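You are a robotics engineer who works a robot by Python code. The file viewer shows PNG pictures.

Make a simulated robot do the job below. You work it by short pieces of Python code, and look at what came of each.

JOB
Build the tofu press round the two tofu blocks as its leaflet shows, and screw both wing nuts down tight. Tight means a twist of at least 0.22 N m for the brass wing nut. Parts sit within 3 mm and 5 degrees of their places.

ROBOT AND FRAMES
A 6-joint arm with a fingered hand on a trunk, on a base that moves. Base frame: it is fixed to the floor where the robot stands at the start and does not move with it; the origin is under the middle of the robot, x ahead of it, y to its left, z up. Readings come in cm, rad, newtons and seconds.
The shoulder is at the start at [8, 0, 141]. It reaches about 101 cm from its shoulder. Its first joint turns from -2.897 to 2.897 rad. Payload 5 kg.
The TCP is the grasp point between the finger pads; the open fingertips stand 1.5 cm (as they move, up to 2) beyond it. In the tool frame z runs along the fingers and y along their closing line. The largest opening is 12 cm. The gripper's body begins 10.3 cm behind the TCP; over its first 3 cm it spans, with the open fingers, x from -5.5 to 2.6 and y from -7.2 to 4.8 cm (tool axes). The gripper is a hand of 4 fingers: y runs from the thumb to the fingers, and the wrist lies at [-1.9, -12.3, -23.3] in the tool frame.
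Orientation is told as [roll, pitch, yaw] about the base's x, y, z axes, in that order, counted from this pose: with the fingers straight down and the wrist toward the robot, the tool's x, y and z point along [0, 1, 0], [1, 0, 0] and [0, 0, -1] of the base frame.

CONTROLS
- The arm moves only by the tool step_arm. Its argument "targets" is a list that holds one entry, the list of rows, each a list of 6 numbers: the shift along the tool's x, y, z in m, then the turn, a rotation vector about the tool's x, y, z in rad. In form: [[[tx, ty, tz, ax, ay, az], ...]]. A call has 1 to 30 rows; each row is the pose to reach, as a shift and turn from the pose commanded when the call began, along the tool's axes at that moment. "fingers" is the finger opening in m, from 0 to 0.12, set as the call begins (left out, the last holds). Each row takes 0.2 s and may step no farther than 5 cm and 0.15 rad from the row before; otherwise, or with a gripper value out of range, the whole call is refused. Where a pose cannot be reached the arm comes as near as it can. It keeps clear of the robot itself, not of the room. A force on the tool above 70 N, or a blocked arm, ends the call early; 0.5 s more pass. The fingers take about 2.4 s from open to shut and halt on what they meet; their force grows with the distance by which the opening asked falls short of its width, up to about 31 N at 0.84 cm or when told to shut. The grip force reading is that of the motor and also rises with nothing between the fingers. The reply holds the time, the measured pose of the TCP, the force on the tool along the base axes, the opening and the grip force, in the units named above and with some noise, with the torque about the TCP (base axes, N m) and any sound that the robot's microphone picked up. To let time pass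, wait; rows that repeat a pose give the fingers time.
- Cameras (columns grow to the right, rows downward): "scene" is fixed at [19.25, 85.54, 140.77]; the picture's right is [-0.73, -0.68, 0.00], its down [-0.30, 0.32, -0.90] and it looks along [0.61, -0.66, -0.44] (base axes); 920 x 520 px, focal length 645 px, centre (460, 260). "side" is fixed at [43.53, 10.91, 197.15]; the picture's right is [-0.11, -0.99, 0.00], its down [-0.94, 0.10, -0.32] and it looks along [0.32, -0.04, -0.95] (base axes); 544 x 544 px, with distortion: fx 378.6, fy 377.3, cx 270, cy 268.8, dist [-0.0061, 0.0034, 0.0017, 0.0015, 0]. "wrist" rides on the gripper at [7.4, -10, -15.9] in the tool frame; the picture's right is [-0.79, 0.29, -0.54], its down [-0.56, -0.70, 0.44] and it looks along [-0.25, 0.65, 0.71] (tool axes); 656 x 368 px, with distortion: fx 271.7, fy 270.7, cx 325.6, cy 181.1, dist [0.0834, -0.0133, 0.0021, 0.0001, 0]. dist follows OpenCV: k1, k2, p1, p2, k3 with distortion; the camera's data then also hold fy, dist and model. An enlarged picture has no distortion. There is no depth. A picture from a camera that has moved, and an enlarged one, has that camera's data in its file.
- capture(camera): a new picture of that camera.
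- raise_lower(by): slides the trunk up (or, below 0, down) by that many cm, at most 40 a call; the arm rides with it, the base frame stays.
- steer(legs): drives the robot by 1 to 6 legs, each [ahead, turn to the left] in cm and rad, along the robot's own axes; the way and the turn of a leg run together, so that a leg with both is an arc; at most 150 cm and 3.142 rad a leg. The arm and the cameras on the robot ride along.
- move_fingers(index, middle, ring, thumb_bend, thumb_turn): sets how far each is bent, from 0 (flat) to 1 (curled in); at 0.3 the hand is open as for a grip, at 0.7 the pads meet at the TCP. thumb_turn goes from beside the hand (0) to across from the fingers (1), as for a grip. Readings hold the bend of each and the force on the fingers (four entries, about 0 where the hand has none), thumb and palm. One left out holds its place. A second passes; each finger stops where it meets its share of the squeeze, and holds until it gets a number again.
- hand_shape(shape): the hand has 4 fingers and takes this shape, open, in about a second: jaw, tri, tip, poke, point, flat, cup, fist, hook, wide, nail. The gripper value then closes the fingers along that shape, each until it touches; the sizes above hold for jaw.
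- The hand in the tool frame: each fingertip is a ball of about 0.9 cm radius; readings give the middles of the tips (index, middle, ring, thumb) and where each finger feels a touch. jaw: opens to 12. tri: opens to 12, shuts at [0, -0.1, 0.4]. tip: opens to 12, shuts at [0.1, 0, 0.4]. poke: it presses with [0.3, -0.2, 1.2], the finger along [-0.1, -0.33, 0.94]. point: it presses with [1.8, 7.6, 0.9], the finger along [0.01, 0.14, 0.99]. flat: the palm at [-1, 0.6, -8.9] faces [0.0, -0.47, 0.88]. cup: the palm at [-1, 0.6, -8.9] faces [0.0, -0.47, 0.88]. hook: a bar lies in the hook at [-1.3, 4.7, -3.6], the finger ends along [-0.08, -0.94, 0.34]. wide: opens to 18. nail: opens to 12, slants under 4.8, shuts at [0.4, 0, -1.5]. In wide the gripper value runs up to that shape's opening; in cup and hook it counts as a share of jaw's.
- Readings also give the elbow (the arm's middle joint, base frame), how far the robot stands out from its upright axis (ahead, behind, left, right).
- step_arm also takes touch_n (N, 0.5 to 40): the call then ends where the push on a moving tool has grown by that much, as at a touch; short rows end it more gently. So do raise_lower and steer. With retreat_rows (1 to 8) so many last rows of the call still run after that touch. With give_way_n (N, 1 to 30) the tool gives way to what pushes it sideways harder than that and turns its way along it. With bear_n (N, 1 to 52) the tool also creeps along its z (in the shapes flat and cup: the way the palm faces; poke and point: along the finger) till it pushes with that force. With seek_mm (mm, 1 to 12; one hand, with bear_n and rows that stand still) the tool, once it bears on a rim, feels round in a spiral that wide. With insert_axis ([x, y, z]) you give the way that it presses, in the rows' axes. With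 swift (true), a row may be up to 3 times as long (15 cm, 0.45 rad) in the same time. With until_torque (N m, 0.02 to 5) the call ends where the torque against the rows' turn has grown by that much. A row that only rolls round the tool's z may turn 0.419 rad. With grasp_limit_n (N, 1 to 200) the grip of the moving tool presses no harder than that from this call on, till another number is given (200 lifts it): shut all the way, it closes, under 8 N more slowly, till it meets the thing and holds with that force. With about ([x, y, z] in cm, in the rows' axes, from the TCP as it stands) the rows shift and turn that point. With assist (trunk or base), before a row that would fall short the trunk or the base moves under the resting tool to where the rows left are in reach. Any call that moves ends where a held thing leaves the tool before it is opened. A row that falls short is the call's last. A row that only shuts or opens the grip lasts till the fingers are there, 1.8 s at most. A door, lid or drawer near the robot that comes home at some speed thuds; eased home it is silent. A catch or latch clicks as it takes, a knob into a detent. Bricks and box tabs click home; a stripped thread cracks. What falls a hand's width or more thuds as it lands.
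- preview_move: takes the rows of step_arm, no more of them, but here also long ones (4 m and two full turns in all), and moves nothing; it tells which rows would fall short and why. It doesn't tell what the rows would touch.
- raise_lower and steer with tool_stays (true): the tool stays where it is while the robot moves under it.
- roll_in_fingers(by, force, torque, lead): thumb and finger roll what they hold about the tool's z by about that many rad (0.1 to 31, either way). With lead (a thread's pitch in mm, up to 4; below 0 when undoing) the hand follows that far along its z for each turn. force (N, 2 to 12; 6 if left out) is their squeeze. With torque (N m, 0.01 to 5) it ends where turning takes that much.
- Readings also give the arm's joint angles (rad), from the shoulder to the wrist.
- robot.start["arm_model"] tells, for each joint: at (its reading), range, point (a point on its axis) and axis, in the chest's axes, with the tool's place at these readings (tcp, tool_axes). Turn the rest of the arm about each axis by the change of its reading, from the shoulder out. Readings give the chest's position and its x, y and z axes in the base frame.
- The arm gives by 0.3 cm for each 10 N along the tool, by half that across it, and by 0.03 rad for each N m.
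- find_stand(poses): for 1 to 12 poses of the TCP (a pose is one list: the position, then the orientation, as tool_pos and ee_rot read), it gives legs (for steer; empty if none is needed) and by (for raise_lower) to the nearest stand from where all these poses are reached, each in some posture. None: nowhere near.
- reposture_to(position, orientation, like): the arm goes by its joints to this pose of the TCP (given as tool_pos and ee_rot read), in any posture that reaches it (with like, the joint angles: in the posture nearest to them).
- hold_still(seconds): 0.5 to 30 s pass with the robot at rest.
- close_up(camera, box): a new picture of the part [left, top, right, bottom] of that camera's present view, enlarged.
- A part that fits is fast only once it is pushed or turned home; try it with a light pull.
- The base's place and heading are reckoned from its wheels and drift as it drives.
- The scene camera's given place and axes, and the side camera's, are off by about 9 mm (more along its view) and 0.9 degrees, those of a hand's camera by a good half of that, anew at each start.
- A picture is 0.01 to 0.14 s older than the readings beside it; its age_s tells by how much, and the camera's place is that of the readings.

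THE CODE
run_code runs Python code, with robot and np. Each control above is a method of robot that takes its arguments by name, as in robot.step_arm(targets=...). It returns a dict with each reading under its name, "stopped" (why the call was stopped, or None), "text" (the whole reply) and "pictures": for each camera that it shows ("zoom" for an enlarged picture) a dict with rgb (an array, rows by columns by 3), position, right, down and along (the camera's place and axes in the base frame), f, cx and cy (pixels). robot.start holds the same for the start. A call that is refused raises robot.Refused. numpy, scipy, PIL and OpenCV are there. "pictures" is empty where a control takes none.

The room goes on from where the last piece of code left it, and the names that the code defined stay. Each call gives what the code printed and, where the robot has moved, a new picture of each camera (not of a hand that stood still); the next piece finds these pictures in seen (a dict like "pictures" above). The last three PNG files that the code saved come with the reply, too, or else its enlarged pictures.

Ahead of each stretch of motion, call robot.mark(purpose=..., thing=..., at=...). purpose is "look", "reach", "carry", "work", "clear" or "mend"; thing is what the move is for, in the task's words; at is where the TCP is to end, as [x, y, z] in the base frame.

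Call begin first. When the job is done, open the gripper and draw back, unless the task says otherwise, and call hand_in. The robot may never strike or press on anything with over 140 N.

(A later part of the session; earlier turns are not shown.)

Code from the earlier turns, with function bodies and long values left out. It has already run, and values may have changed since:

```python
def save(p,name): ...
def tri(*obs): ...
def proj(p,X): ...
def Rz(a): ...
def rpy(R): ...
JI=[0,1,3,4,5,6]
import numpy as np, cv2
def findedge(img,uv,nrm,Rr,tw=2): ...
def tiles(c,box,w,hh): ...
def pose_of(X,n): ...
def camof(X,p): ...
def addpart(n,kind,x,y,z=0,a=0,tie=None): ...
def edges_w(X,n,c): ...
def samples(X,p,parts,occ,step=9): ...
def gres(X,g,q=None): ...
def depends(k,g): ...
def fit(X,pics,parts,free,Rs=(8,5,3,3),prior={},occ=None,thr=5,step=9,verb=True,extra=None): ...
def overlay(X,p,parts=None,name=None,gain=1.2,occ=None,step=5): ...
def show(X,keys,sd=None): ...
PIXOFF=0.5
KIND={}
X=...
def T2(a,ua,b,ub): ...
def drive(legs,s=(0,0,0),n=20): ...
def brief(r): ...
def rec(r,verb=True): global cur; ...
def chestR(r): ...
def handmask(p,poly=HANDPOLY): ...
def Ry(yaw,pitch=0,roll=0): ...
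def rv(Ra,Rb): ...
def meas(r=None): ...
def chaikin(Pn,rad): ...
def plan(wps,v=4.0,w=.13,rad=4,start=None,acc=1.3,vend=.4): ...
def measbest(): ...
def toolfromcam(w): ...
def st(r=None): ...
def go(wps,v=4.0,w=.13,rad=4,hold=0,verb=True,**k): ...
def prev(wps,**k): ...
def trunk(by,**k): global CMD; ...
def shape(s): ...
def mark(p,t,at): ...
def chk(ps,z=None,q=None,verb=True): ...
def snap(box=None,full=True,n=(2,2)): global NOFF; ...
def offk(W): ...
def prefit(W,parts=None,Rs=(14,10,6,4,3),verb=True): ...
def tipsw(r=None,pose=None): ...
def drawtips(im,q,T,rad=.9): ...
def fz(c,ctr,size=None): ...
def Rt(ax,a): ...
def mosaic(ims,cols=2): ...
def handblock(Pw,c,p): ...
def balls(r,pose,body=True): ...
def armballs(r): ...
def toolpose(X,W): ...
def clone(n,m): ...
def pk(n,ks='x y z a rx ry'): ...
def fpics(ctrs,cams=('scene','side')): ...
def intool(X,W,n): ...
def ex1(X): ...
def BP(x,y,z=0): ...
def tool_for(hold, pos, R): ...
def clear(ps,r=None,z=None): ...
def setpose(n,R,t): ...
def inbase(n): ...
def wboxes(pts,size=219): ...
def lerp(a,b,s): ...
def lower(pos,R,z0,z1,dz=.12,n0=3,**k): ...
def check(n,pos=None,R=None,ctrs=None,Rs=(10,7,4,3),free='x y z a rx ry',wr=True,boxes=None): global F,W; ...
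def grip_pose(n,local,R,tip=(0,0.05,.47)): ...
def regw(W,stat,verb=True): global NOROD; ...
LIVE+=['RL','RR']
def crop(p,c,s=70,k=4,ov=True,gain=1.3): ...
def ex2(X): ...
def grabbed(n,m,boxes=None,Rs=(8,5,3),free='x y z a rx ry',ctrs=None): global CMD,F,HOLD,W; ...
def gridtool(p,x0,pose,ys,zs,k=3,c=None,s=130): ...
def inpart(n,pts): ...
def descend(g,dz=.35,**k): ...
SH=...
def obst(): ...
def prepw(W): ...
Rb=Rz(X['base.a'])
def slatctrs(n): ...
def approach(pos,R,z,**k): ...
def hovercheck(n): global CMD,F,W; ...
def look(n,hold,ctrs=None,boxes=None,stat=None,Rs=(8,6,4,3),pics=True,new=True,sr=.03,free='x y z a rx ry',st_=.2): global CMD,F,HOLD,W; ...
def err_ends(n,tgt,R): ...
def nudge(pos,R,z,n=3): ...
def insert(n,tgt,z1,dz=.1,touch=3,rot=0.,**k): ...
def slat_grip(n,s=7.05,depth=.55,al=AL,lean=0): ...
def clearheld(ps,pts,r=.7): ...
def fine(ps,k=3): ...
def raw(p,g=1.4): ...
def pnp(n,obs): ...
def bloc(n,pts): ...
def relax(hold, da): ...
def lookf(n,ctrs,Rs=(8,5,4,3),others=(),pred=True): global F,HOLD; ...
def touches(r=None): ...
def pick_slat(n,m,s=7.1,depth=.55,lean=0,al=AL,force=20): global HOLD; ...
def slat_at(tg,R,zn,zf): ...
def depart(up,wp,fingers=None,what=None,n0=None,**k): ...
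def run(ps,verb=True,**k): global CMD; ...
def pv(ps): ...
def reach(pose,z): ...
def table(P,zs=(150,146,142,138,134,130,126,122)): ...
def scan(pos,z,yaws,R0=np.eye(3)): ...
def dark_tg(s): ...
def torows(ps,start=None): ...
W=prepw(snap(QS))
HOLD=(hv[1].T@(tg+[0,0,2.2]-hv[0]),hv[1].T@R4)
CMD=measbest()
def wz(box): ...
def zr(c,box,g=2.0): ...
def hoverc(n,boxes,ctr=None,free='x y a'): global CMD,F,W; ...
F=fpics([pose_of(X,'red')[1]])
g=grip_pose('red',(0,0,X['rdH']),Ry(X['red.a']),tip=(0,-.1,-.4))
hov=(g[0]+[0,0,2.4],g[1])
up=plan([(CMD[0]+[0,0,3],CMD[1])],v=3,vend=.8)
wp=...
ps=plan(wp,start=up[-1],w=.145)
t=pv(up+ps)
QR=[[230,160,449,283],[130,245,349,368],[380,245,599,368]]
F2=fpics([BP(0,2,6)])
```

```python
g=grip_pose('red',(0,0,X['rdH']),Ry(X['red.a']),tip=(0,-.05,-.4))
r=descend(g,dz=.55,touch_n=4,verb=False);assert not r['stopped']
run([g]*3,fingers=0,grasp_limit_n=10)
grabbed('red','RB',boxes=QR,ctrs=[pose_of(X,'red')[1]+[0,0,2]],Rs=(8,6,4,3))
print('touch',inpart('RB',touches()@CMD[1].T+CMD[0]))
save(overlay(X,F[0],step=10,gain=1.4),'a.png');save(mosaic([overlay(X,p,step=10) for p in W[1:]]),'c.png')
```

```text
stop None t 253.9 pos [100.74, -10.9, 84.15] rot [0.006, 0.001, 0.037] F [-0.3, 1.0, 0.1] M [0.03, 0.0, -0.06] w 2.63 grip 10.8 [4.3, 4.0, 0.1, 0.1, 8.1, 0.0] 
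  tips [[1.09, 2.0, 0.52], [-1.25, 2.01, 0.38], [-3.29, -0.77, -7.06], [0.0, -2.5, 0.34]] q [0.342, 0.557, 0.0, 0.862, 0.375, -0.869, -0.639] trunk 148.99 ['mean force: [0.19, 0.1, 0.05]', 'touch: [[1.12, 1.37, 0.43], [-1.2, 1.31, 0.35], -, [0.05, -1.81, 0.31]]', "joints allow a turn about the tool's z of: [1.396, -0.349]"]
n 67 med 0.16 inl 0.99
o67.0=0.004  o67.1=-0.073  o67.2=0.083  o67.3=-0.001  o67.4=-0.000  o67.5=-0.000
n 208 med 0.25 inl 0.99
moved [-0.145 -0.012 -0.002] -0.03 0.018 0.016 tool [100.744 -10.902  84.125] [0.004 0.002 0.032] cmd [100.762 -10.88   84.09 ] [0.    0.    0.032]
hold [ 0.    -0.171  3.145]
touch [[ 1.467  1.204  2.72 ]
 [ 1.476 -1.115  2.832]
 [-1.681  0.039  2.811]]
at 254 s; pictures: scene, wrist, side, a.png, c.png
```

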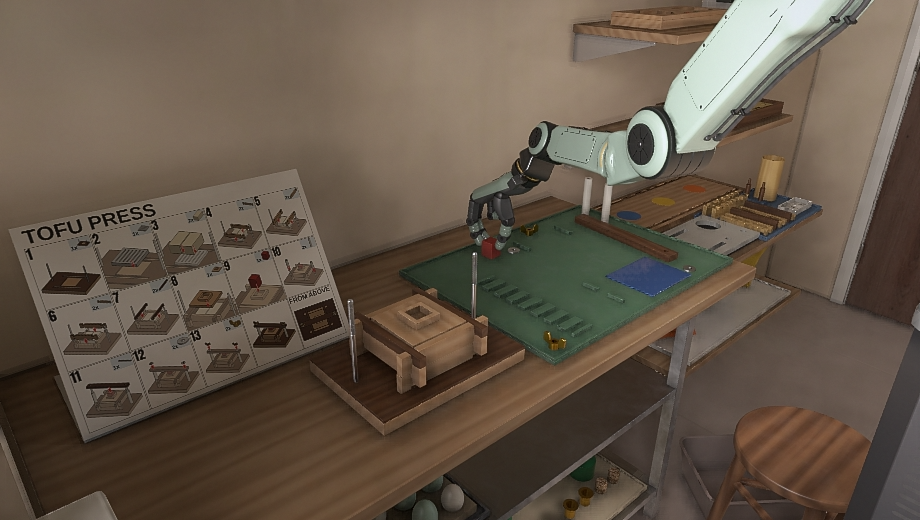

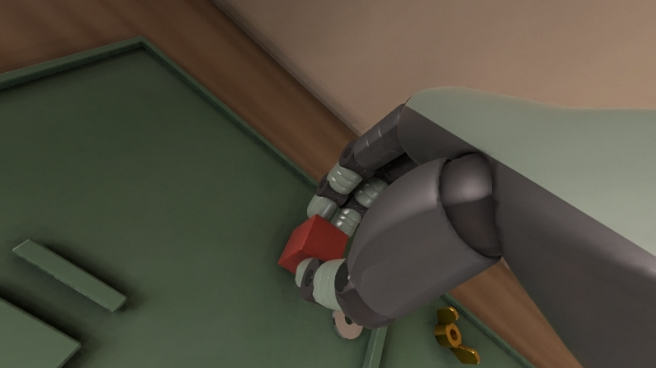

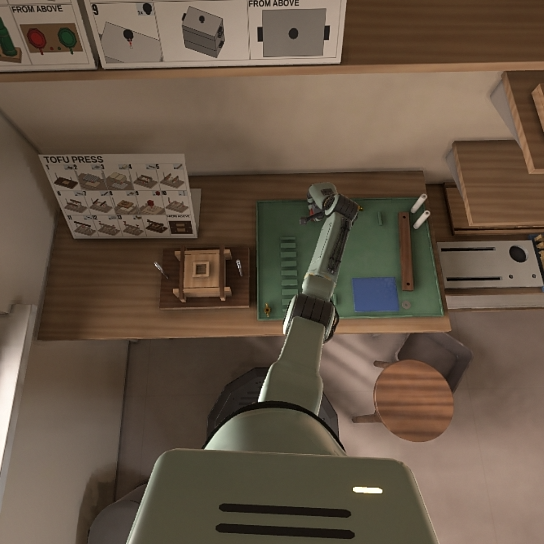

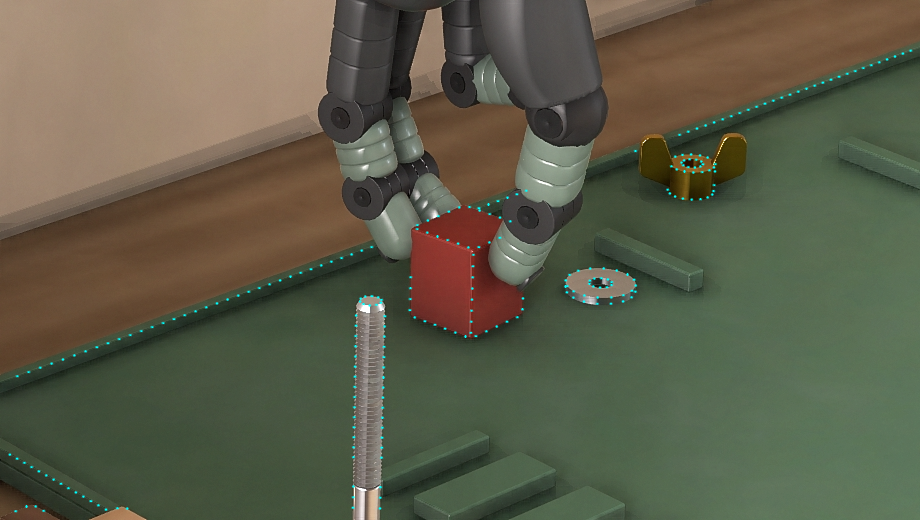

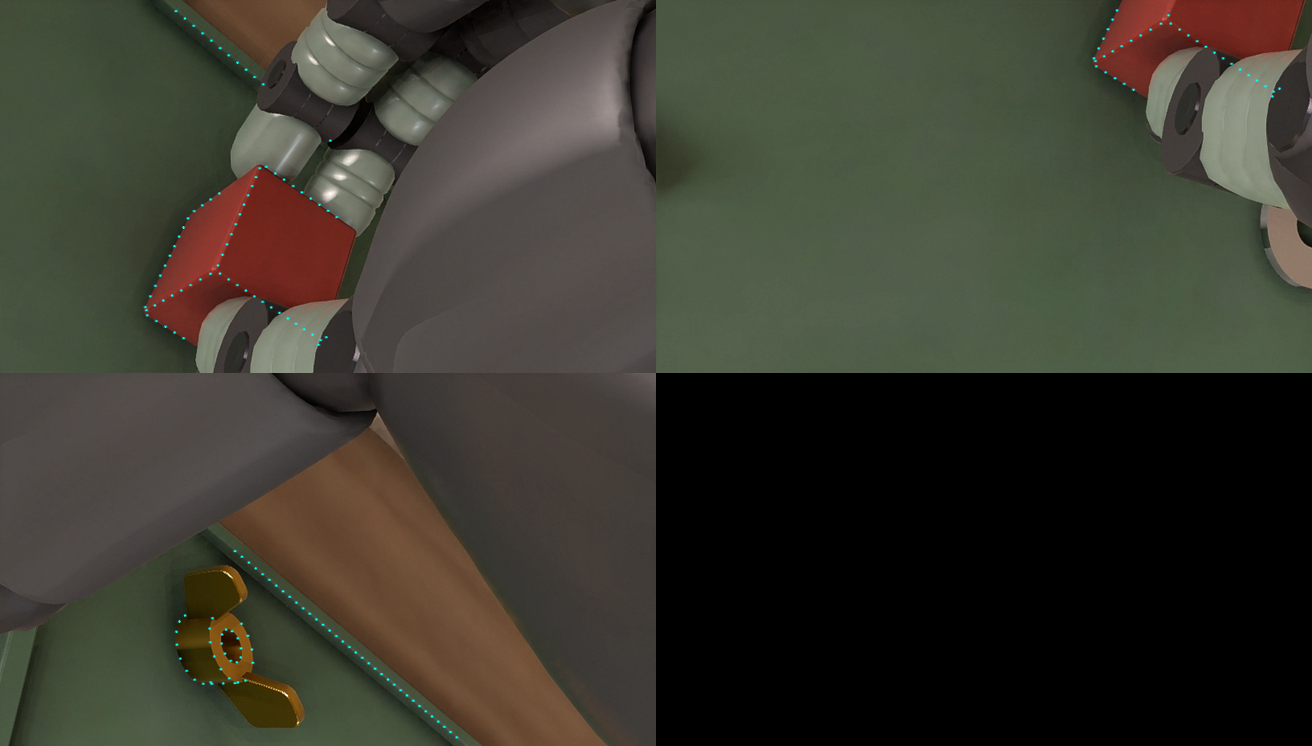

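```python
Rl,tl=pose_of(X,'L');tg=tl+Rl@[.02,.01,X['ldH']];RR_=Rz(X['L.a'])
hv=tool_for(HOLD,tg+[0,0,2.1],RR_);fin=tool_for(HOLD,tg,RR_);print(hv[0],rpy(hv[1]))
BP_=[[x,y,z] for x in(-1,1) for y in(-1,1) for z in(.5,2)]
wp=[(CMD[0]+[-1,1,8],CMD[1]),([92,11,99.5],lerp(CMD,hv,.6)[1]),([85,25.5,99.8],hv[1]),(hv[0]+[0,0,2.5],hv[1]),hv]
ps=plan(wp,w=.145,rad=3);chk(ps);clear(fine(ps));clearheld(fine(ps),BP_,r=.8);t=pv(ps);assert 'every row' in t
mark('carry','red block',fin[0])
run(ps)
look('RB',HOLD,boxes=QR[:2],ctrs=[BP(0,0,8)],Rs=(14,10,6,4,3),sr=.05,pics=2)
```

```text
[82.928 27.568 94.226] [-0.014 -0.014 -0.054]
rows 17 maxerr 0.01 qmin [-0.52  0.01  0.93 -0.3  -1.49 -0.61] qmax [ 0.34  0.54  2.03  0.36 -0.91  0.45] maxdq 0.16 elbow low [ 40.  13. 108.] elbow end [ 40.  13. 108.]
clear {'RR': (4.3, 30)}
held clear {'RR': 4.5}
every row is in reach
fingertips at the last pose, as now bent (base frame): [[84.9, 28.6, 93.7], [84.8, 26.3, 93.9], [81.8, 24.5, 101.3], [80.3, 27.8, 93.9]]
stop None t 257.8 pos [82.84, 27.67, 94.19] rot [-0.014, -0.016, -0.05] F [0.5, 0.3, -0.3] M [0.02, 0.03, -0.01] w 2.59 grip 10.1 [4.0, 4.7, 0.0, 0.0, 8.8, 0.1] 
  tips [[1.09, 2.0, 0.52], [-1.06, 2.01, 0.46], [-3.3, -0.38, -7.79], [-0.02, -2.47, 0.27]] q [-0.525, 0.003, 0.0, 1.948, -0.302, -1.36, 0.443] trunk 148.99 ['touch: [[1.13, 1.3, 0.53], [-1.12, 1.38, 0.39], -, [-0.07, -1.72, 0.28]]', "joints allow a turn about the tool's z of: [1.222, -2.094]"]
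n 3179 med 0.34 inl 0.93
o68.0=0.050  o68.1=0.104  o68.2=0.097  o68.3=-0.001  o68.4=-0.001  o68.5=0.001
tool [82.815 27.688 94.248] [-0.014 -0.017 -0.051] cmd [82.928 27.568 94.226] [-0.014 -0.014 -0.054]
hold shift [-0.071 -0.054  0.007] [-0.037  0.012  0.008]
first [-0.224 -0.004  8.189] [-0.036  0.01   0.02 ]
in base [-0.223 -0.005  8.19 ] [-0.036  0.01   0.02 ] sd [0.02  0.016 0.022 0.005 0.006 0.006]
fixed only: d [ 0.032 -0.025 -0.02 ] 0.0019 sd [0.119 0.107 0.09  0.008 0.008 0.011]
at 258 s; pictures: scene, wrist, side, a.png, c.png, b.png
```

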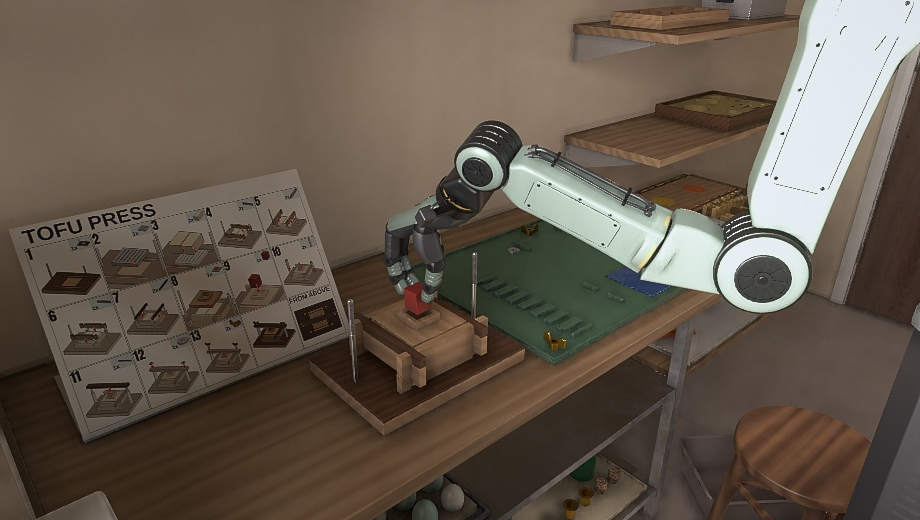

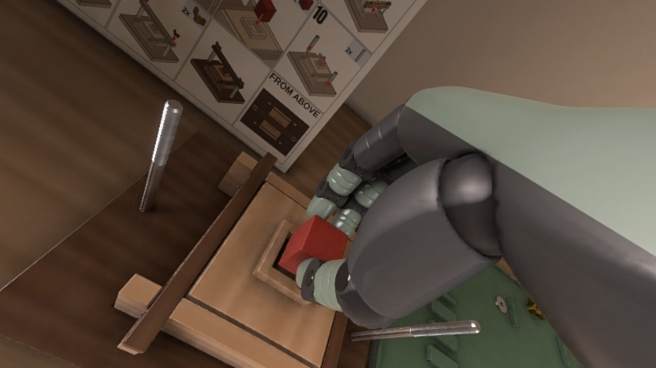

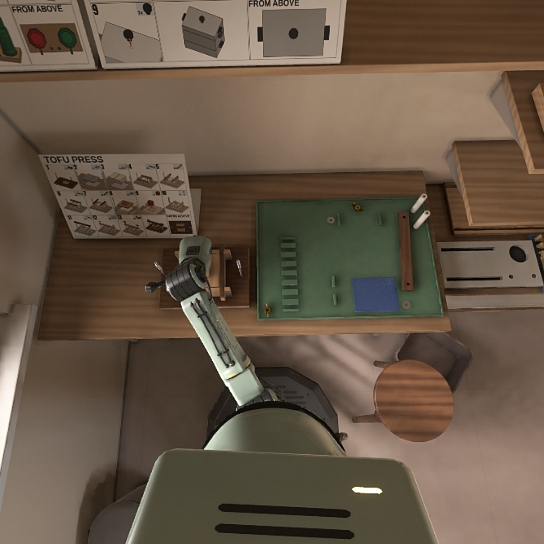

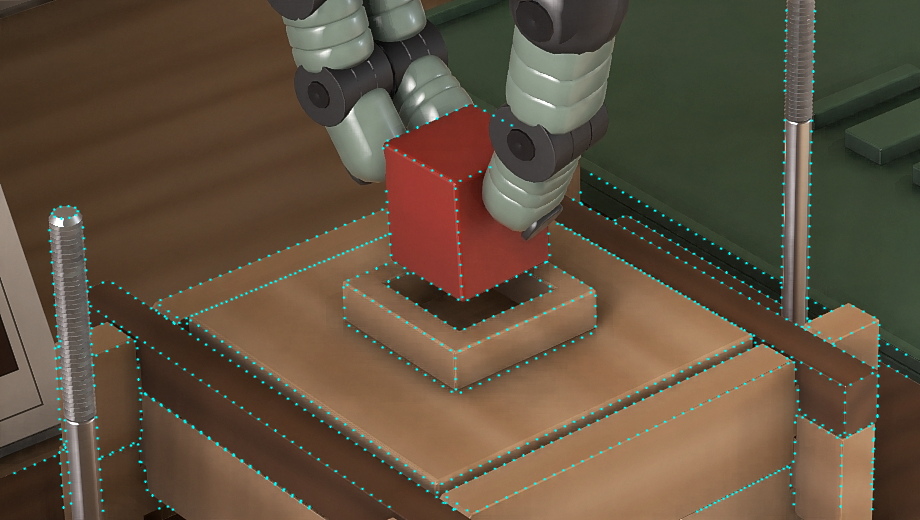

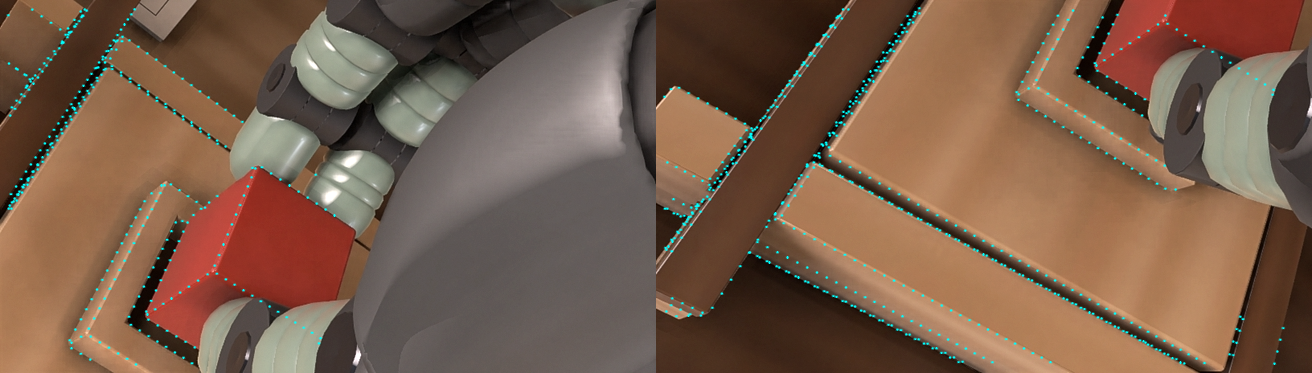

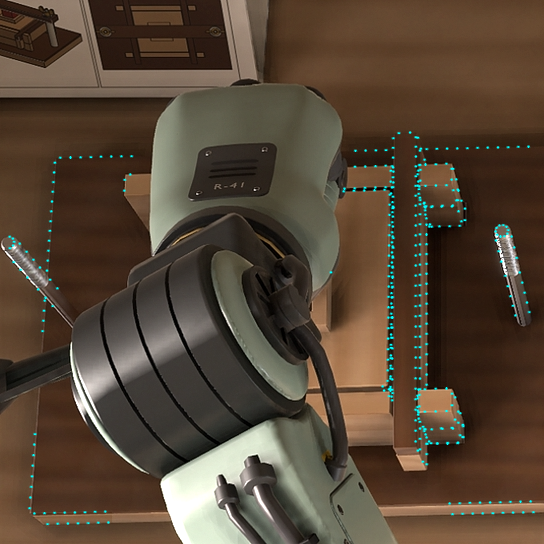

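```python
a=tool_for(HOLD,tg+[0,0,1.45],RR_)
ps=plan([(a[0]+[0,0,.25],a[1]),a],v=.5,w=.03,rad=.1,acc=.3,vend=.15);run(ps,verb=False)
look('RB',HOLD,boxes=QR[:2],ctrs=[BP(0,0,8)],Rs=(8,6,4,3),sr=.03,pics=1)
print(Rl.T@(pose_of(X,'RB')[1]-tl))
```

```text
n 2667 med 0.36 inl 0.91
o69.0=-0.068  o69.1=0.078  o69.2=0.014  o69.3=0.000  o69.4=0.000  o69.5=0.001
tool [82.725 27.53  93.579] [ 0.019 -0.027 -0.066] cmd [82.937 27.521 93.587] [ 0.022 -0.027 -0.063]
hold shift [-0.005  0.003  0.012] [0.001 0.002 0.001]
first [-0.263 -0.07   7.503] [-0.002  0.001  0.007]
in base [-0.266 -0.069  7.505] [-0.003  0.002  0.006] sd [0.024 0.018 0.032 0.006 0.007 0.006]
fixed only: d [0.056 0.04  0.052] 0.0007 sd [0.139 0.119 0.107 0.02  0.01  0.018]
[-0.187 -0.016  2.509]
at 259 s; pictures: scene, wrist, side, a.png, c.png
```

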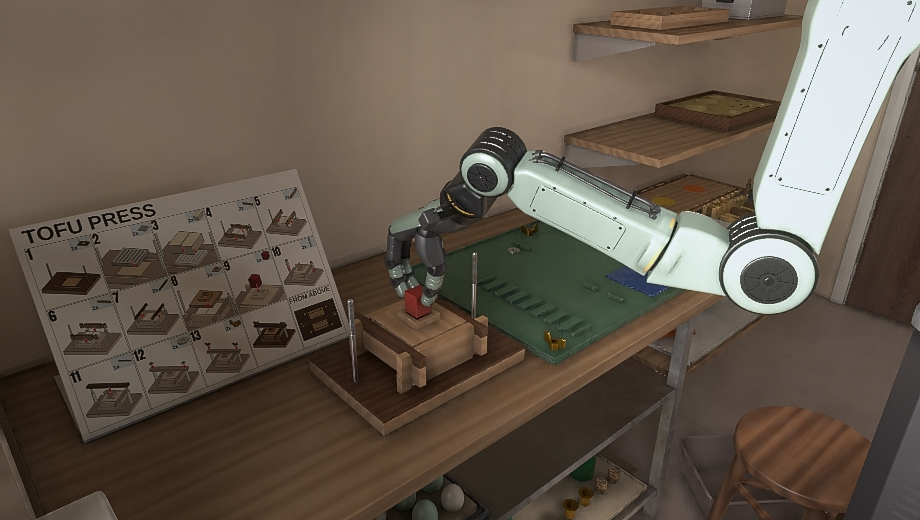

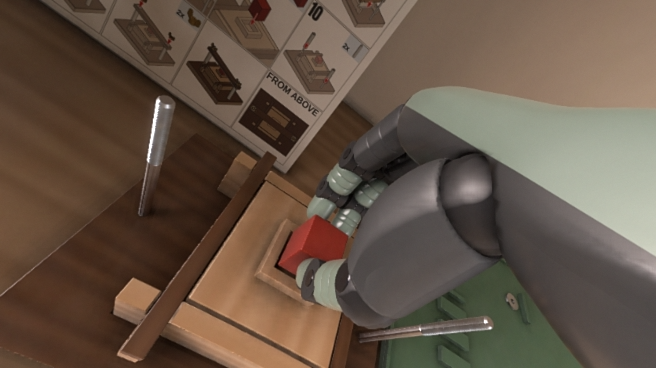

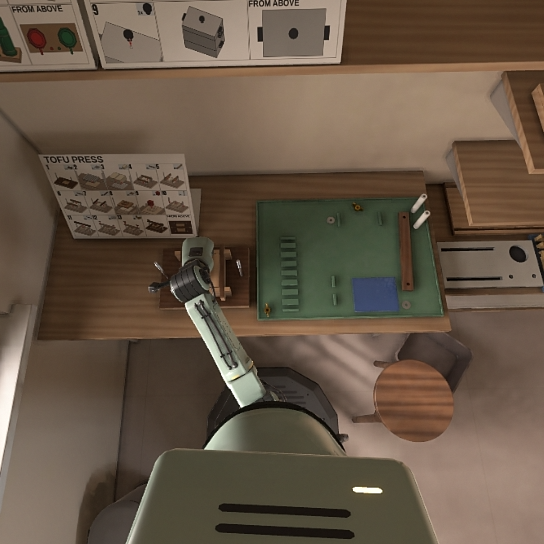

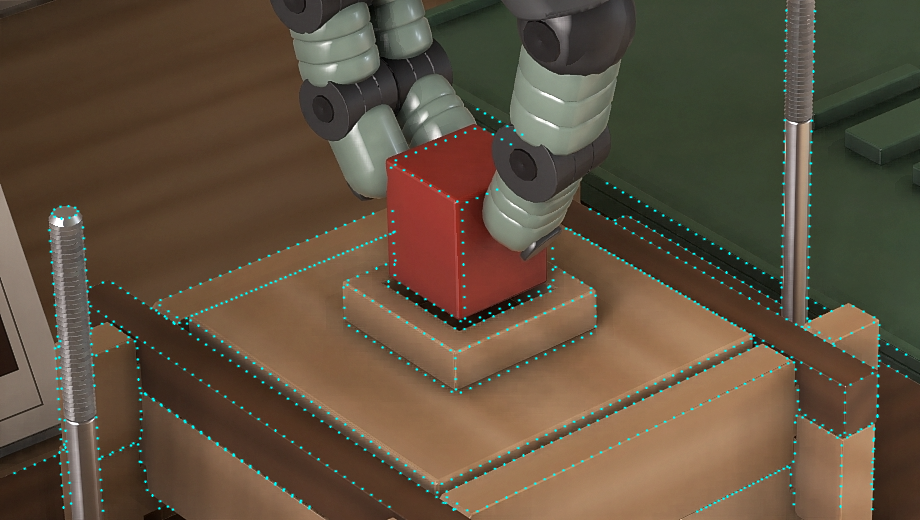

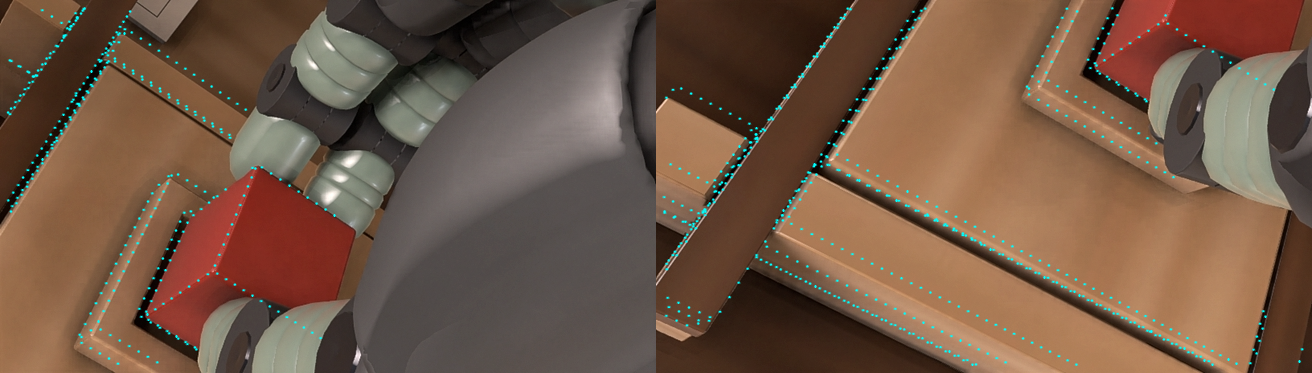

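```python
def score(X,pics,parts,step=7):
    t=0;n=0
    for p in pics:
        if 'img' not in p:p['img']=cv2.GaussianBlur((255*(p['rgb']/255.)**.7).astype(np.float32),(0,0),.7)
        for g in samples(X,p,[m for m in parts if m in p.get('parts',parts)],[m for m in KIND if m in p.get('parts',LIVE)],step):
            s,w=findedge(p['img'],g['uv']-PIXOFF,g['nrm'],2);t+=(np.minimum(w,20)/20*np.exp(-.5*(s/1.)**2)).sum();n+=len(s)
    return t/max(n,1)
regw0=regw
def regw(W,stat,verb=True):
    k=offk(W);best=None;w=W[0]
    raw_=toolfromcam(w)[0];starts=[np.zeros(3),CMD[0]-raw_,np.array(cur['tool_pos'])-raw_]+[np.array(v) for v in([.15,.1,0],[-.15,.1,0])]
    pr={x:(0,.2 if i<3 else .003) for i,x in enumerate(k)}
    for s in starts:
        if np.linalg.norm(s)>.8:continue
        Y=dict(X);Y.update({x:v for x,v in zip(k,np.r_[s,0,0,0])})
        fit(Y,W[:1],stat,k,Rs=(4,3),prior=pr,step=5,verb=False);fit(Y,W,stat,k,Rs=(7,4,3),prior=pr,step=8,verb=False);sc=score(Y,W,stat)
        if best is None or sc>best[0]:best=(sc,Y)
        if verb==2:print(round(sc,3),[round(Y[x],3) for x in k])
    X.update({x:best[1][x] for x in k})
    if verb:print('reg',round(best[0],3),[round(X[x],3) for x in k])
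CMD=a
regw(W,[m for m in LIVE if m not in('RB','tray')],2)
look('RB',HOLD,new=False,Rs=(8,6,4,3),sr=.03,pics=1)
print(Rl.T@(pose_of(X,'RB')[1]-tl))
```

```text
0.603 [np.float64(0.166), np.float64(0.059), np.float64(0.008), np.float64(0.0), np.float64(-0.002), np.float64(0.001)]
0.605 [np.float64(0.165), np.float64(0.059), np.float64(0.008), np.float64(0.0), np.float64(-0.002), np.float64(0.001)]
0.593 [np.float64(0.166), np.float64(0.06), np.float64(0.009), np.float64(0.0), np.float64(-0.002), np.float64(0.001)]
0.602 [np.float64(0.166), np.float64(0.06), np.float64(0.01), np.float64(0.0), np.float64(-0.002), np.float64(0.001)]
0.413 [np.float64(-0.079), np.float64(0.079), np.float64(0.04), np.float64(0.001), np.float64(-0.001), np.float64(0.001)]
reg 0.605 [np.float64(0.165), np.float64(0.059), np.float64(0.008), np.float64(0.0), np.float64(-0.002), np.float64(0.001)]
n 3010 med 0.34 inl 0.92
o69.0=0.166  o69.1=0.061  o69.2=0.013  o69.3=-0.000  o69.4=-0.001  o69.5=0.001
tool [82.958 27.512 93.578] [ 0.019 -0.029 -0.066] cmd [82.937 27.521 93.587] [ 0.022 -0.027 -0.063]
hold shift [ 0.001 -0.001 -0.005] [-0.001  0.     0.001]
first [-0.028 -0.062  7.509] [-0.003 -0.     0.008]
in base [-0.027 -0.064  7.509] [-0.004  0.     0.008] sd [0.02  0.016 0.022 0.005 0.006 0.006]
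fixed only: d [ 0.029 -0.024 -0.017] 0.0019 sd [0.121 0.108 0.093 0.009 0.008 0.012]
[ 0.051 -0.013  2.513]
at 259 s; pictures: a.png, c.png
```

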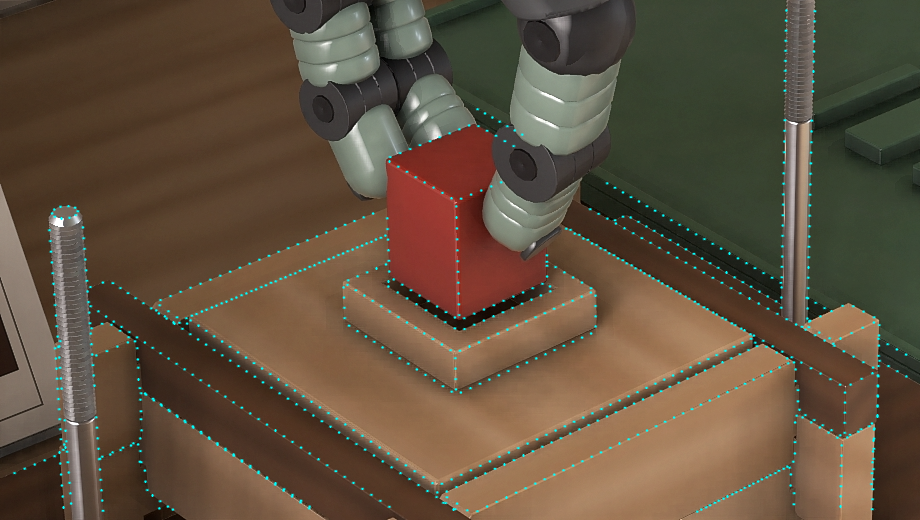

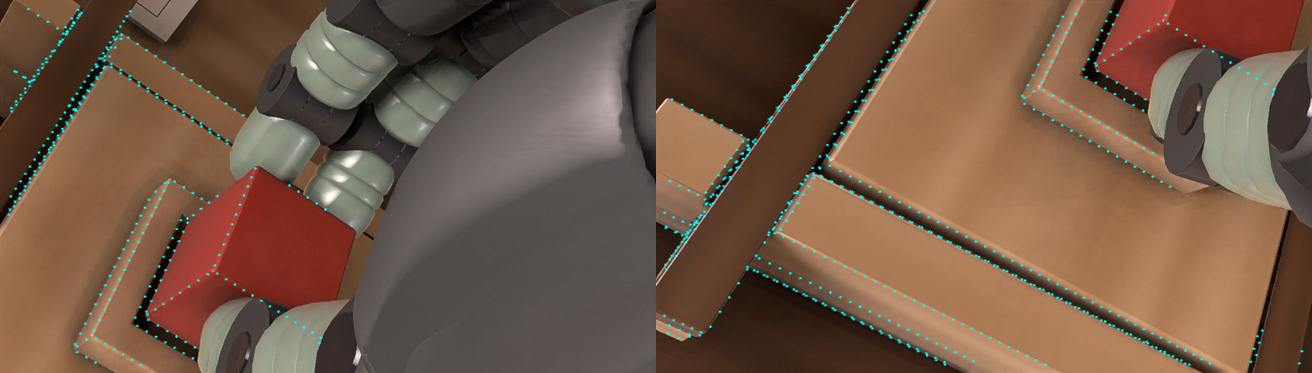

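```python
d0=2.513-X['ldH']
ps=[(CMD[0]+Rb@[-.03,.01,-(d0-z)],CMD[1]) for z in(1.27,1.1,.85,.6,.38,.2,.08,-.02,-.1,-.18)]
r=run(ps,touch_n=3)
setpose('RB',RR_,tg);check('RB',ctrs=[BP(0,0,8)],wr=False,Rs=(8,5,3),free='x y z a')
z=(Rl.T@(pose_of(X,'RB')[1]-tl))[2];print(z)
if z<X['ldH']+.15:
    mark('clear','red block',CMD[0]+[0,0,4]);run([CMD],fingers=.04)
    check('RB',ctrs=[BP(0,0,8)],wr=False,Rs=(6,4,3),free='x y z a')
```

```text
stop stopped in row 9: the force on the tool changed by as much as was asked; the commanded pose now lies on the row's line, as far along as the tool got t 261.1 pos [83.02, 27.51, 92.23] rot [0.019, -0.029, -0.065] F [0.7, 0.2, 0.6] M [0.01, 0.02, -0.02] w 2.6 grip 10.3 [4.2, 4.9, 0.0, 0.1, 9.0, 0.1] 
  tips [[1.09, 2.0, 0.52], [-1.06, 2.01, 0.46], [-3.3, -0.38, -7.79], [-0.02, -2.47, 0.27]] q [-0.51, -0.021, 0.0, 1.909, -0.286, -1.278, 0.476] trunk 148.99 ['touch: [[1.13, 1.26, 0.56], [-1.14, 1.28, 0.43], -, [0.05, -1.72, 0.29]]', "joints allow a turn about the tool's z of: [1.396, -2.269]", "stopped in row 9: the force on the tool changed by as much as was asked; the commanded pose now lies on the row's line, as far along as the tool got"]
n 46 med 0.25 inl 1.0
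RB in base [-0.027 -0.101  6.165] [0.    0.    0.007] sd [0.192 0.173 0.144 0.012]
1.1688662660667712
stop None t 262.6 pos [83.03, 27.51, 92.19] rot [0.019, -0.029, -0.065] F [0.3, 1.2, -0.1] M [-0.02, 0.01, -0.01] w 3.92 grip 0.1 [0.0, 0.1, 0.1, 0.0, 0.1, 0.0] 
  tips [[1.1, 2.87, 0.48], [-1.11, 2.91, 0.5], [-3.29, -0.76, -6.74], [0.0, -3.02, 0.37]] q [-0.51, -0.021, 0.0, 1.908, -0.288, -1.276, 0.476] trunk 148.99 ['mean force: [0.13, 0.09, 0.46]', "joints allow a turn about the tool's z of: [1.396, -2.269]"]
n 69 med 0.18 inl 0.99
RB in base [-0.032 -0.114  6.157] [0.    0.    0.024] sd [0.189 0.171 0.142 0.01 ]
at 263 s; pictures: scene, wrist, side, a.png, b.png
```

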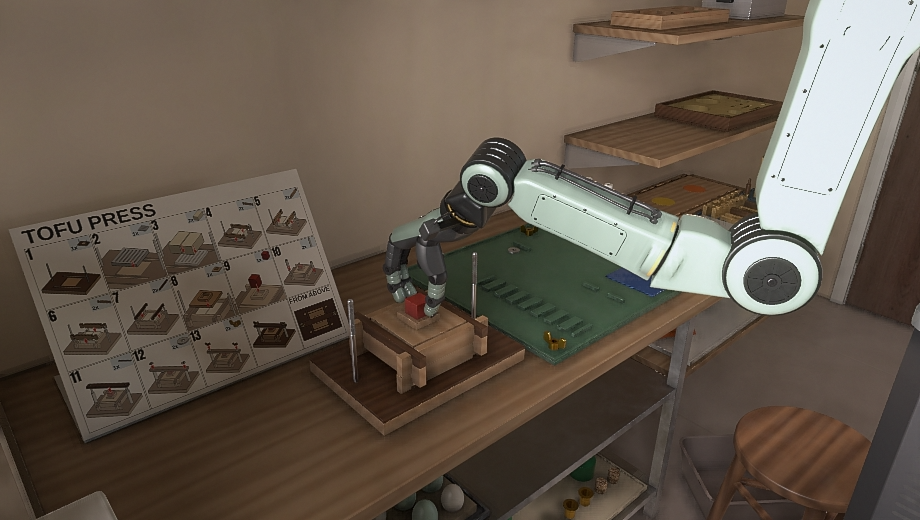

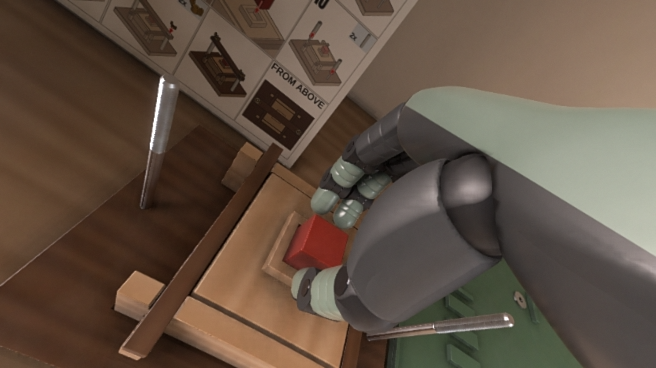

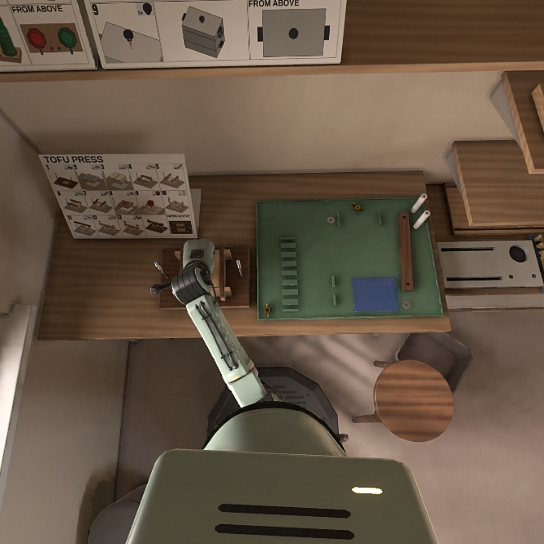

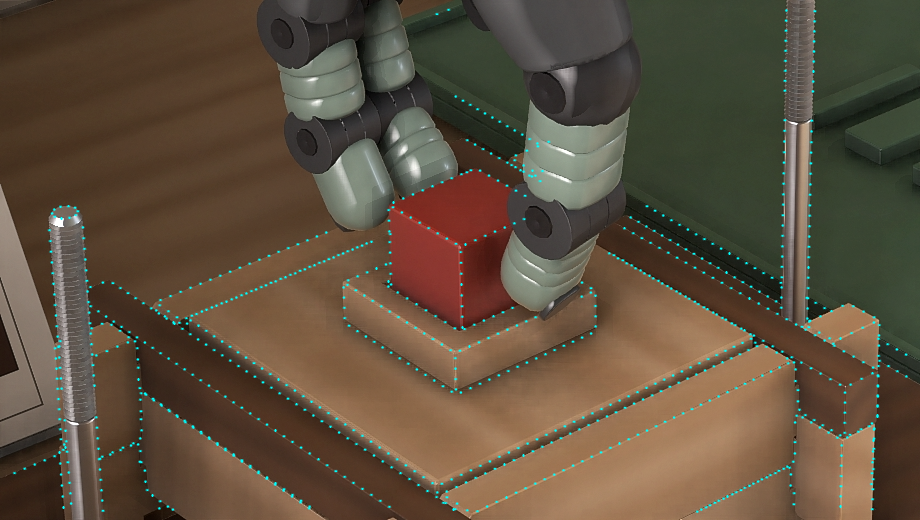

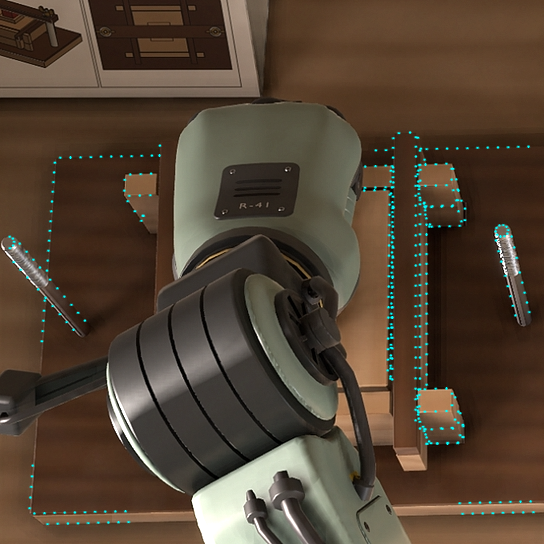

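```python
print(SH)
ps_=[fz('scene',np.array([92,-50,94.])),fz('side',np.array([95,-50,92.]),size=130)]
ims=[]
for p in ps_:
    q=camof(X,p);im=raw(p,1.7).copy()
    for i in(0,2):
        for u in np.linspace(0,1,30):
            uv=proj(q,np.array([SH[i]+(SH[i+1]-SH[i])*u]))[0];cv2.circle(im,(int(uv[0]),int(uv[1])),2,(0,255,255),-1)
    ims.append(im)
save(ims[0],'a.png');save(ims[1],'b.png')
def clr(pose,z,r=None,skip=()):
    r=r or cur;e,q,el=reach(pose,z);rr=dict(r);qq=np.zeros(7);qq[JI]=q;rr['joint angles']=qq;rr['chest position']=list(r['chest position'][:2])+[z]
    B=balls(r,pose)+armballs(rr);c=np.array([b[0] for b in B]);rad=np.array([b[1] for b in B]);out={}
    for n,o in obst().items():
        if n in skip:continue
        d=np.linalg.norm(c[:,None]-np.array([x[0] for x in o])[None],axis=2)-rad[:,None]-o[0][1]
        if d.min()<4:out[n]=(round(float(d.min()),1),int(d.min(1).argmin()))
    return round(e,1),q.round(2),out
for n in('u2','u1'):
    for yaw in(-1.3,-1.0,-.7,-.4,-.1,.2):
        for z in((138,) if n=='u2' else (130,124)):
            print(n,yaw,z,*clr((pose_of(X,n)[1]+[0,0,9.2],Ry(yaw)),z,skip=(n,)))
```

```text
[array([ 84.558, -50.169,  97.735]), array([114.209, -56.063,  96.395]), array([ 86.612, -50.184, 125.367]), array([114.292, -55.683, 124.181])]
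u2 -1.3 138 0.0 [ 0.61  0.87  0.77 -0.38 -1.11  0.66] {'u1': (2.6, 0), 'shelf': (1.3, 17)}
u2 -1.0 138 0.0 [ 0.67  0.83  0.85 -0.16 -1.06  0.27] {'u1': (1.7, 1), 'shelf': (1.3, 29)}
u2 -0.7 138 0.0 [ 0.72  0.85  0.82  0.09 -1.03 -0.14] {'u1': (1.0, 1), 'shelf': (1.4, 29)}
u2 -0.4 138 0.0 [ 0.77  0.93  0.66  0.33 -1.02 -0.56] {'u1': (0.8, 1), 'shelf': (1.9, 29)}
u2 -0.1 138 0.7 [ 0.81  1.1   0.31  0.54 -0.99 -1.01] {'u1': (1.1, 11), 'shelf': (2.6, 26)}
u2 0.2 138 3.8 [ 0.83  1.21  0.1   0.63 -1.07 -1.35] {'u1': (0.7, 11), 'shelf': (2.7, 20)}
u1 -1.3 130 0.0 [ 0.57  1.16  0.41 -0.42 -1.07  0.74] {'u2': (3.7, 30), 'shelf': (1.9, 17)}
u1 -1.3 124 0.0 [ 0.57  1.15  0.61 -0.39 -1.24  0.66] {'u2': (3.7, 30), 'shelf': (1.9, 17)}
u1 -1.0 130 0.0 [ 0.61  1.07  0.61 -0.2  -1.06  0.33] {'u2': (2.8, 30), 'shelf': (1.9, 29)}
u1 -1.0 124 0.0 [ 0.61  1.09  0.74 -0.18 -1.21  0.3 ] {'u2': (2.8, 30), 'shelf': (1.9, 29)}
u1 -0.7 130 0.0 [ 0.67  1.08  0.58  0.05 -1.02 -0.08] {'u2': (1.8, 31), 'shelf': (2.0, 29)}
u1 -0.7 124 0.0 [ 0.67  1.1   0.72  0.04 -1.17 -0.07] {'u2': (1.8, 31), 'shelf': (2.0, 29)}
u1 -0.4 130 0.1 [ 0.71  1.25  0.21  0.32 -0.88 -0.54] {'u2': (1.0, 31), 'shelf': (2.5, 29)}
u1 -0.4 124 0.0 [ 0.71  1.19  0.53  0.27 -1.13 -0.46] {'u2': (1.0, 31), 'shelf': (2.5, 29)}
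u1 -0.1 130 2.7 [ 0.75  1.2   0.33  0.46 -1.07 -0.86] {'u2': (0.6, 31), 'shelf': (3.2, 22)}
u1 -0.1 124 1.6 [ 0.75  1.28  0.33  0.45 -1.15 -0.83] {'u2': (0.6, 31), 'shelf': (3.2, 22)}
u1 0.2 130 5.6 [ 0.77  1.21  0.33  0.55 -1.23 -1.15] {'u2': (1.0, 31), 'shelf': (3.3, 20)}
u1 0.2 124 4.5 [ 0.77  1.41  0.06  0.57 -1.17 -1.2 ] {'u2': (1.0, 31), 'shelf': (3.3, 20)}
at 263 s; pictures: a.png, b.png
```

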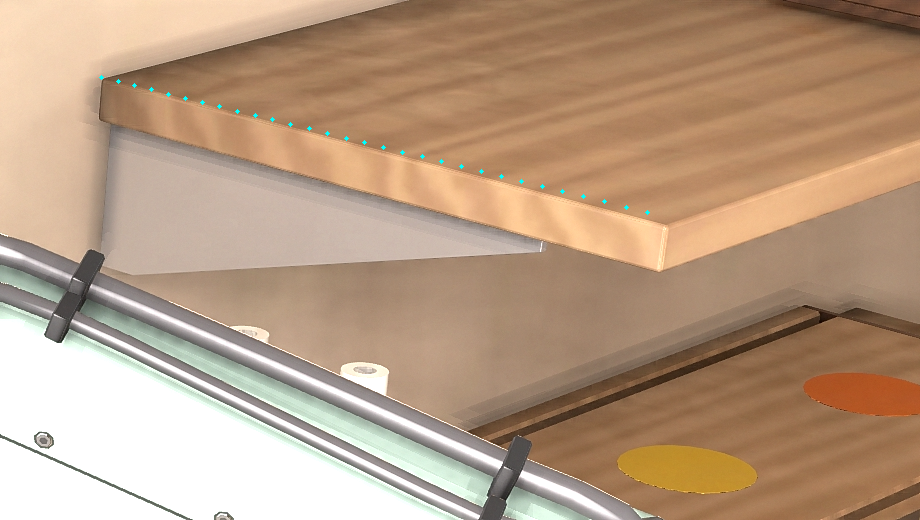

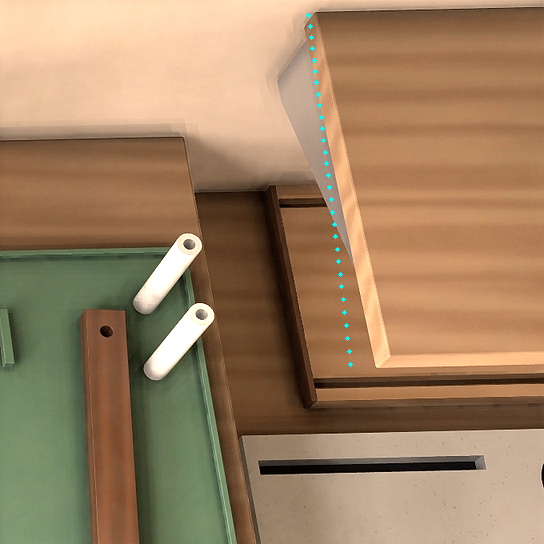

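```python
qa,qb=[camof(X,p) for p in ps_]
c1=tri((qa,(667,226)),(qb,(389,353)));c2=tri((qa,(104,79)),(qb,(318,12)));print(c1,c2)
print(tri((qa,(662,270)),(qb,(377,366))))
pu=[fz('scene',np.array([88,-52,125.]),size=150),fz('side',np.array([92,-52,125.]),size=150)]
ims=[]
for p in pu:
    q=camof(X,p);im=raw(p,1.7).copy()
    for u in np.linspace(0,1,30):
        uv=proj(q,np.array([SH[2]+(SH[3]-SH[2])*u]))[0];cv2.circle(im,(int(uv[0]),int(uv[1])),2,(0,255,255),-1)
    ims.append(im)
save(ims[0],'a.png');save(ims[1],'b.png')
for n in('RL','RR'):print(n,*inbase(n))
```

```text
(array([ 85.661, -54.121,  96.116]), np.float64(0.10885728042627281)) (array([114.739, -57.087,  96.036]), np.float64(0.018101449065024453))
(array([ 85.542, -54.102,  94.305]), np.float64(0.06832396081474747))
RL [-0.011 11.828  0.   ] [0.    0.    0.094]
RR [ -0.007 -11.804   0.   ] [0.    0.    0.094]
at 263 s; pictures: a.png, b.png
```

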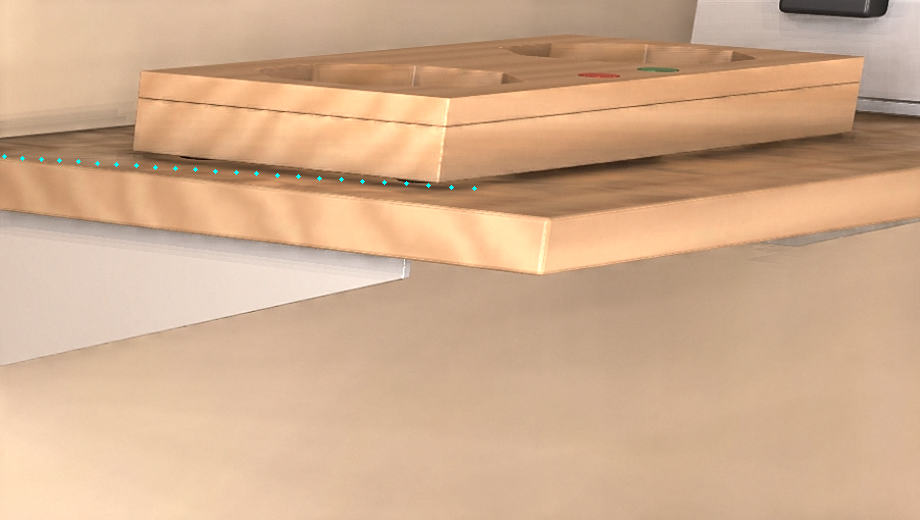

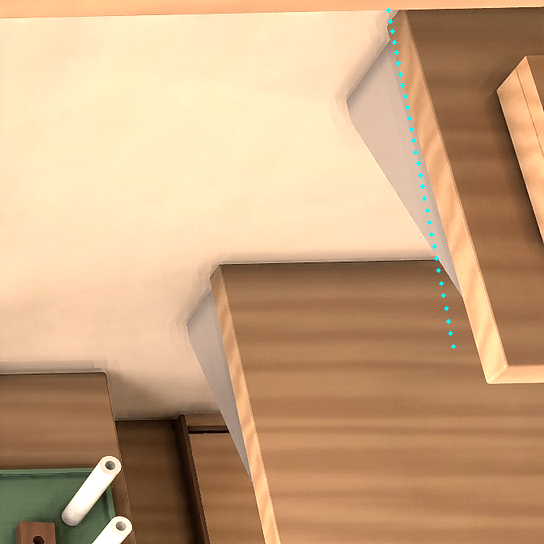

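```python
SH[:]=[np.array([85.6,-54.1,96.1]),np.array([114.7,-57.1,96.05]),np.array([85.8,-54.,123.8]),np.array([114.7,-57.,123.8])]
ZT=143.5
for yaw in(-1.2,-1.0,-.85):print(yaw,*clr((pose_of(X,'u2')[1]+[0,0,9.1],Ry(yaw)),ZT,skip=('u2',)))
for yaw in(-.3,0,.1,.3):print(yaw,*clr((BP(0,-11.8,24),Ry(yaw)),ZT))
g=(pose_of(X,'u2')[1]+[0,0,X['tuH']-.55]-Ry(-1.05)@[0,.1,0],Ry(-1.05))
hov=(g[0]+[0,0,2.7],g[1]);DZ=cur['chest position'][2]-ZT;top=(hov[0]+[0,0,DZ],g[1])
up=plan([(CMD[0]+[0,0,3],CMD[1])],v=3,vend=.8)
wp=[([83.5,24,100.5],CMD[1]),([86,5,101],Ry(-.35)),(top[0]+[-2,7,1.5],g[1]),top]
ps=plan(wp,start=up[-1],w=.145);chk(up+ps);clear(fine(up+ps));t=pv(up+ps);print(len(ps),DZ)
```

```text
-1.2 0.0 [ 0.63  0.89  0.57 -0.35 -0.9   0.61] {'u1': (2.3, 0)}
-1.0 0.0 [ 0.67  0.86  0.64 -0.18 -0.87  0.31] {'u1': (1.7, 1)}
-0.85 0.0 [ 0.69  0.86  0.63 -0.04 -0.85  0.07] {'u1': (1.3, 1)}
-0.3 0.0 [-0.29  0.19  2.36 -0.31 -1.94  0.29] {}
0 0.0 [-0.18  0.18  2.37 -0.05 -1.91  0.04] {}
0.1 0.0 [-0.14  0.18  2.37  0.04 -1.9  -0.04] {}
0.3 0.0 [-0.07  0.2   2.34  0.21 -1.91 -0.2 ] {}
rows 26 maxerr 0.0 qmin [-0.51 -0.02  0.76 -0.29 -1.52  0.19] qmax [ 0.66  0.84  2.12 -0.13 -0.98  0.47] maxdq 0.14 elbow low [ 39.  13. 108.] elbow end [ 60. -11. 125.]
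clear {'RR': (2.5, 30)}
every row is in reach
fingertips at the last pose, as now bent (base frame): [[95.6, -46.3, 97.7], [93.7, -47.4, 97.7], [89.9, -45.3, 104.9], [91.6, -41.7, 97.8]]
23 5.490000000000009
at 263 s; pictures: scene, wrist, side
```

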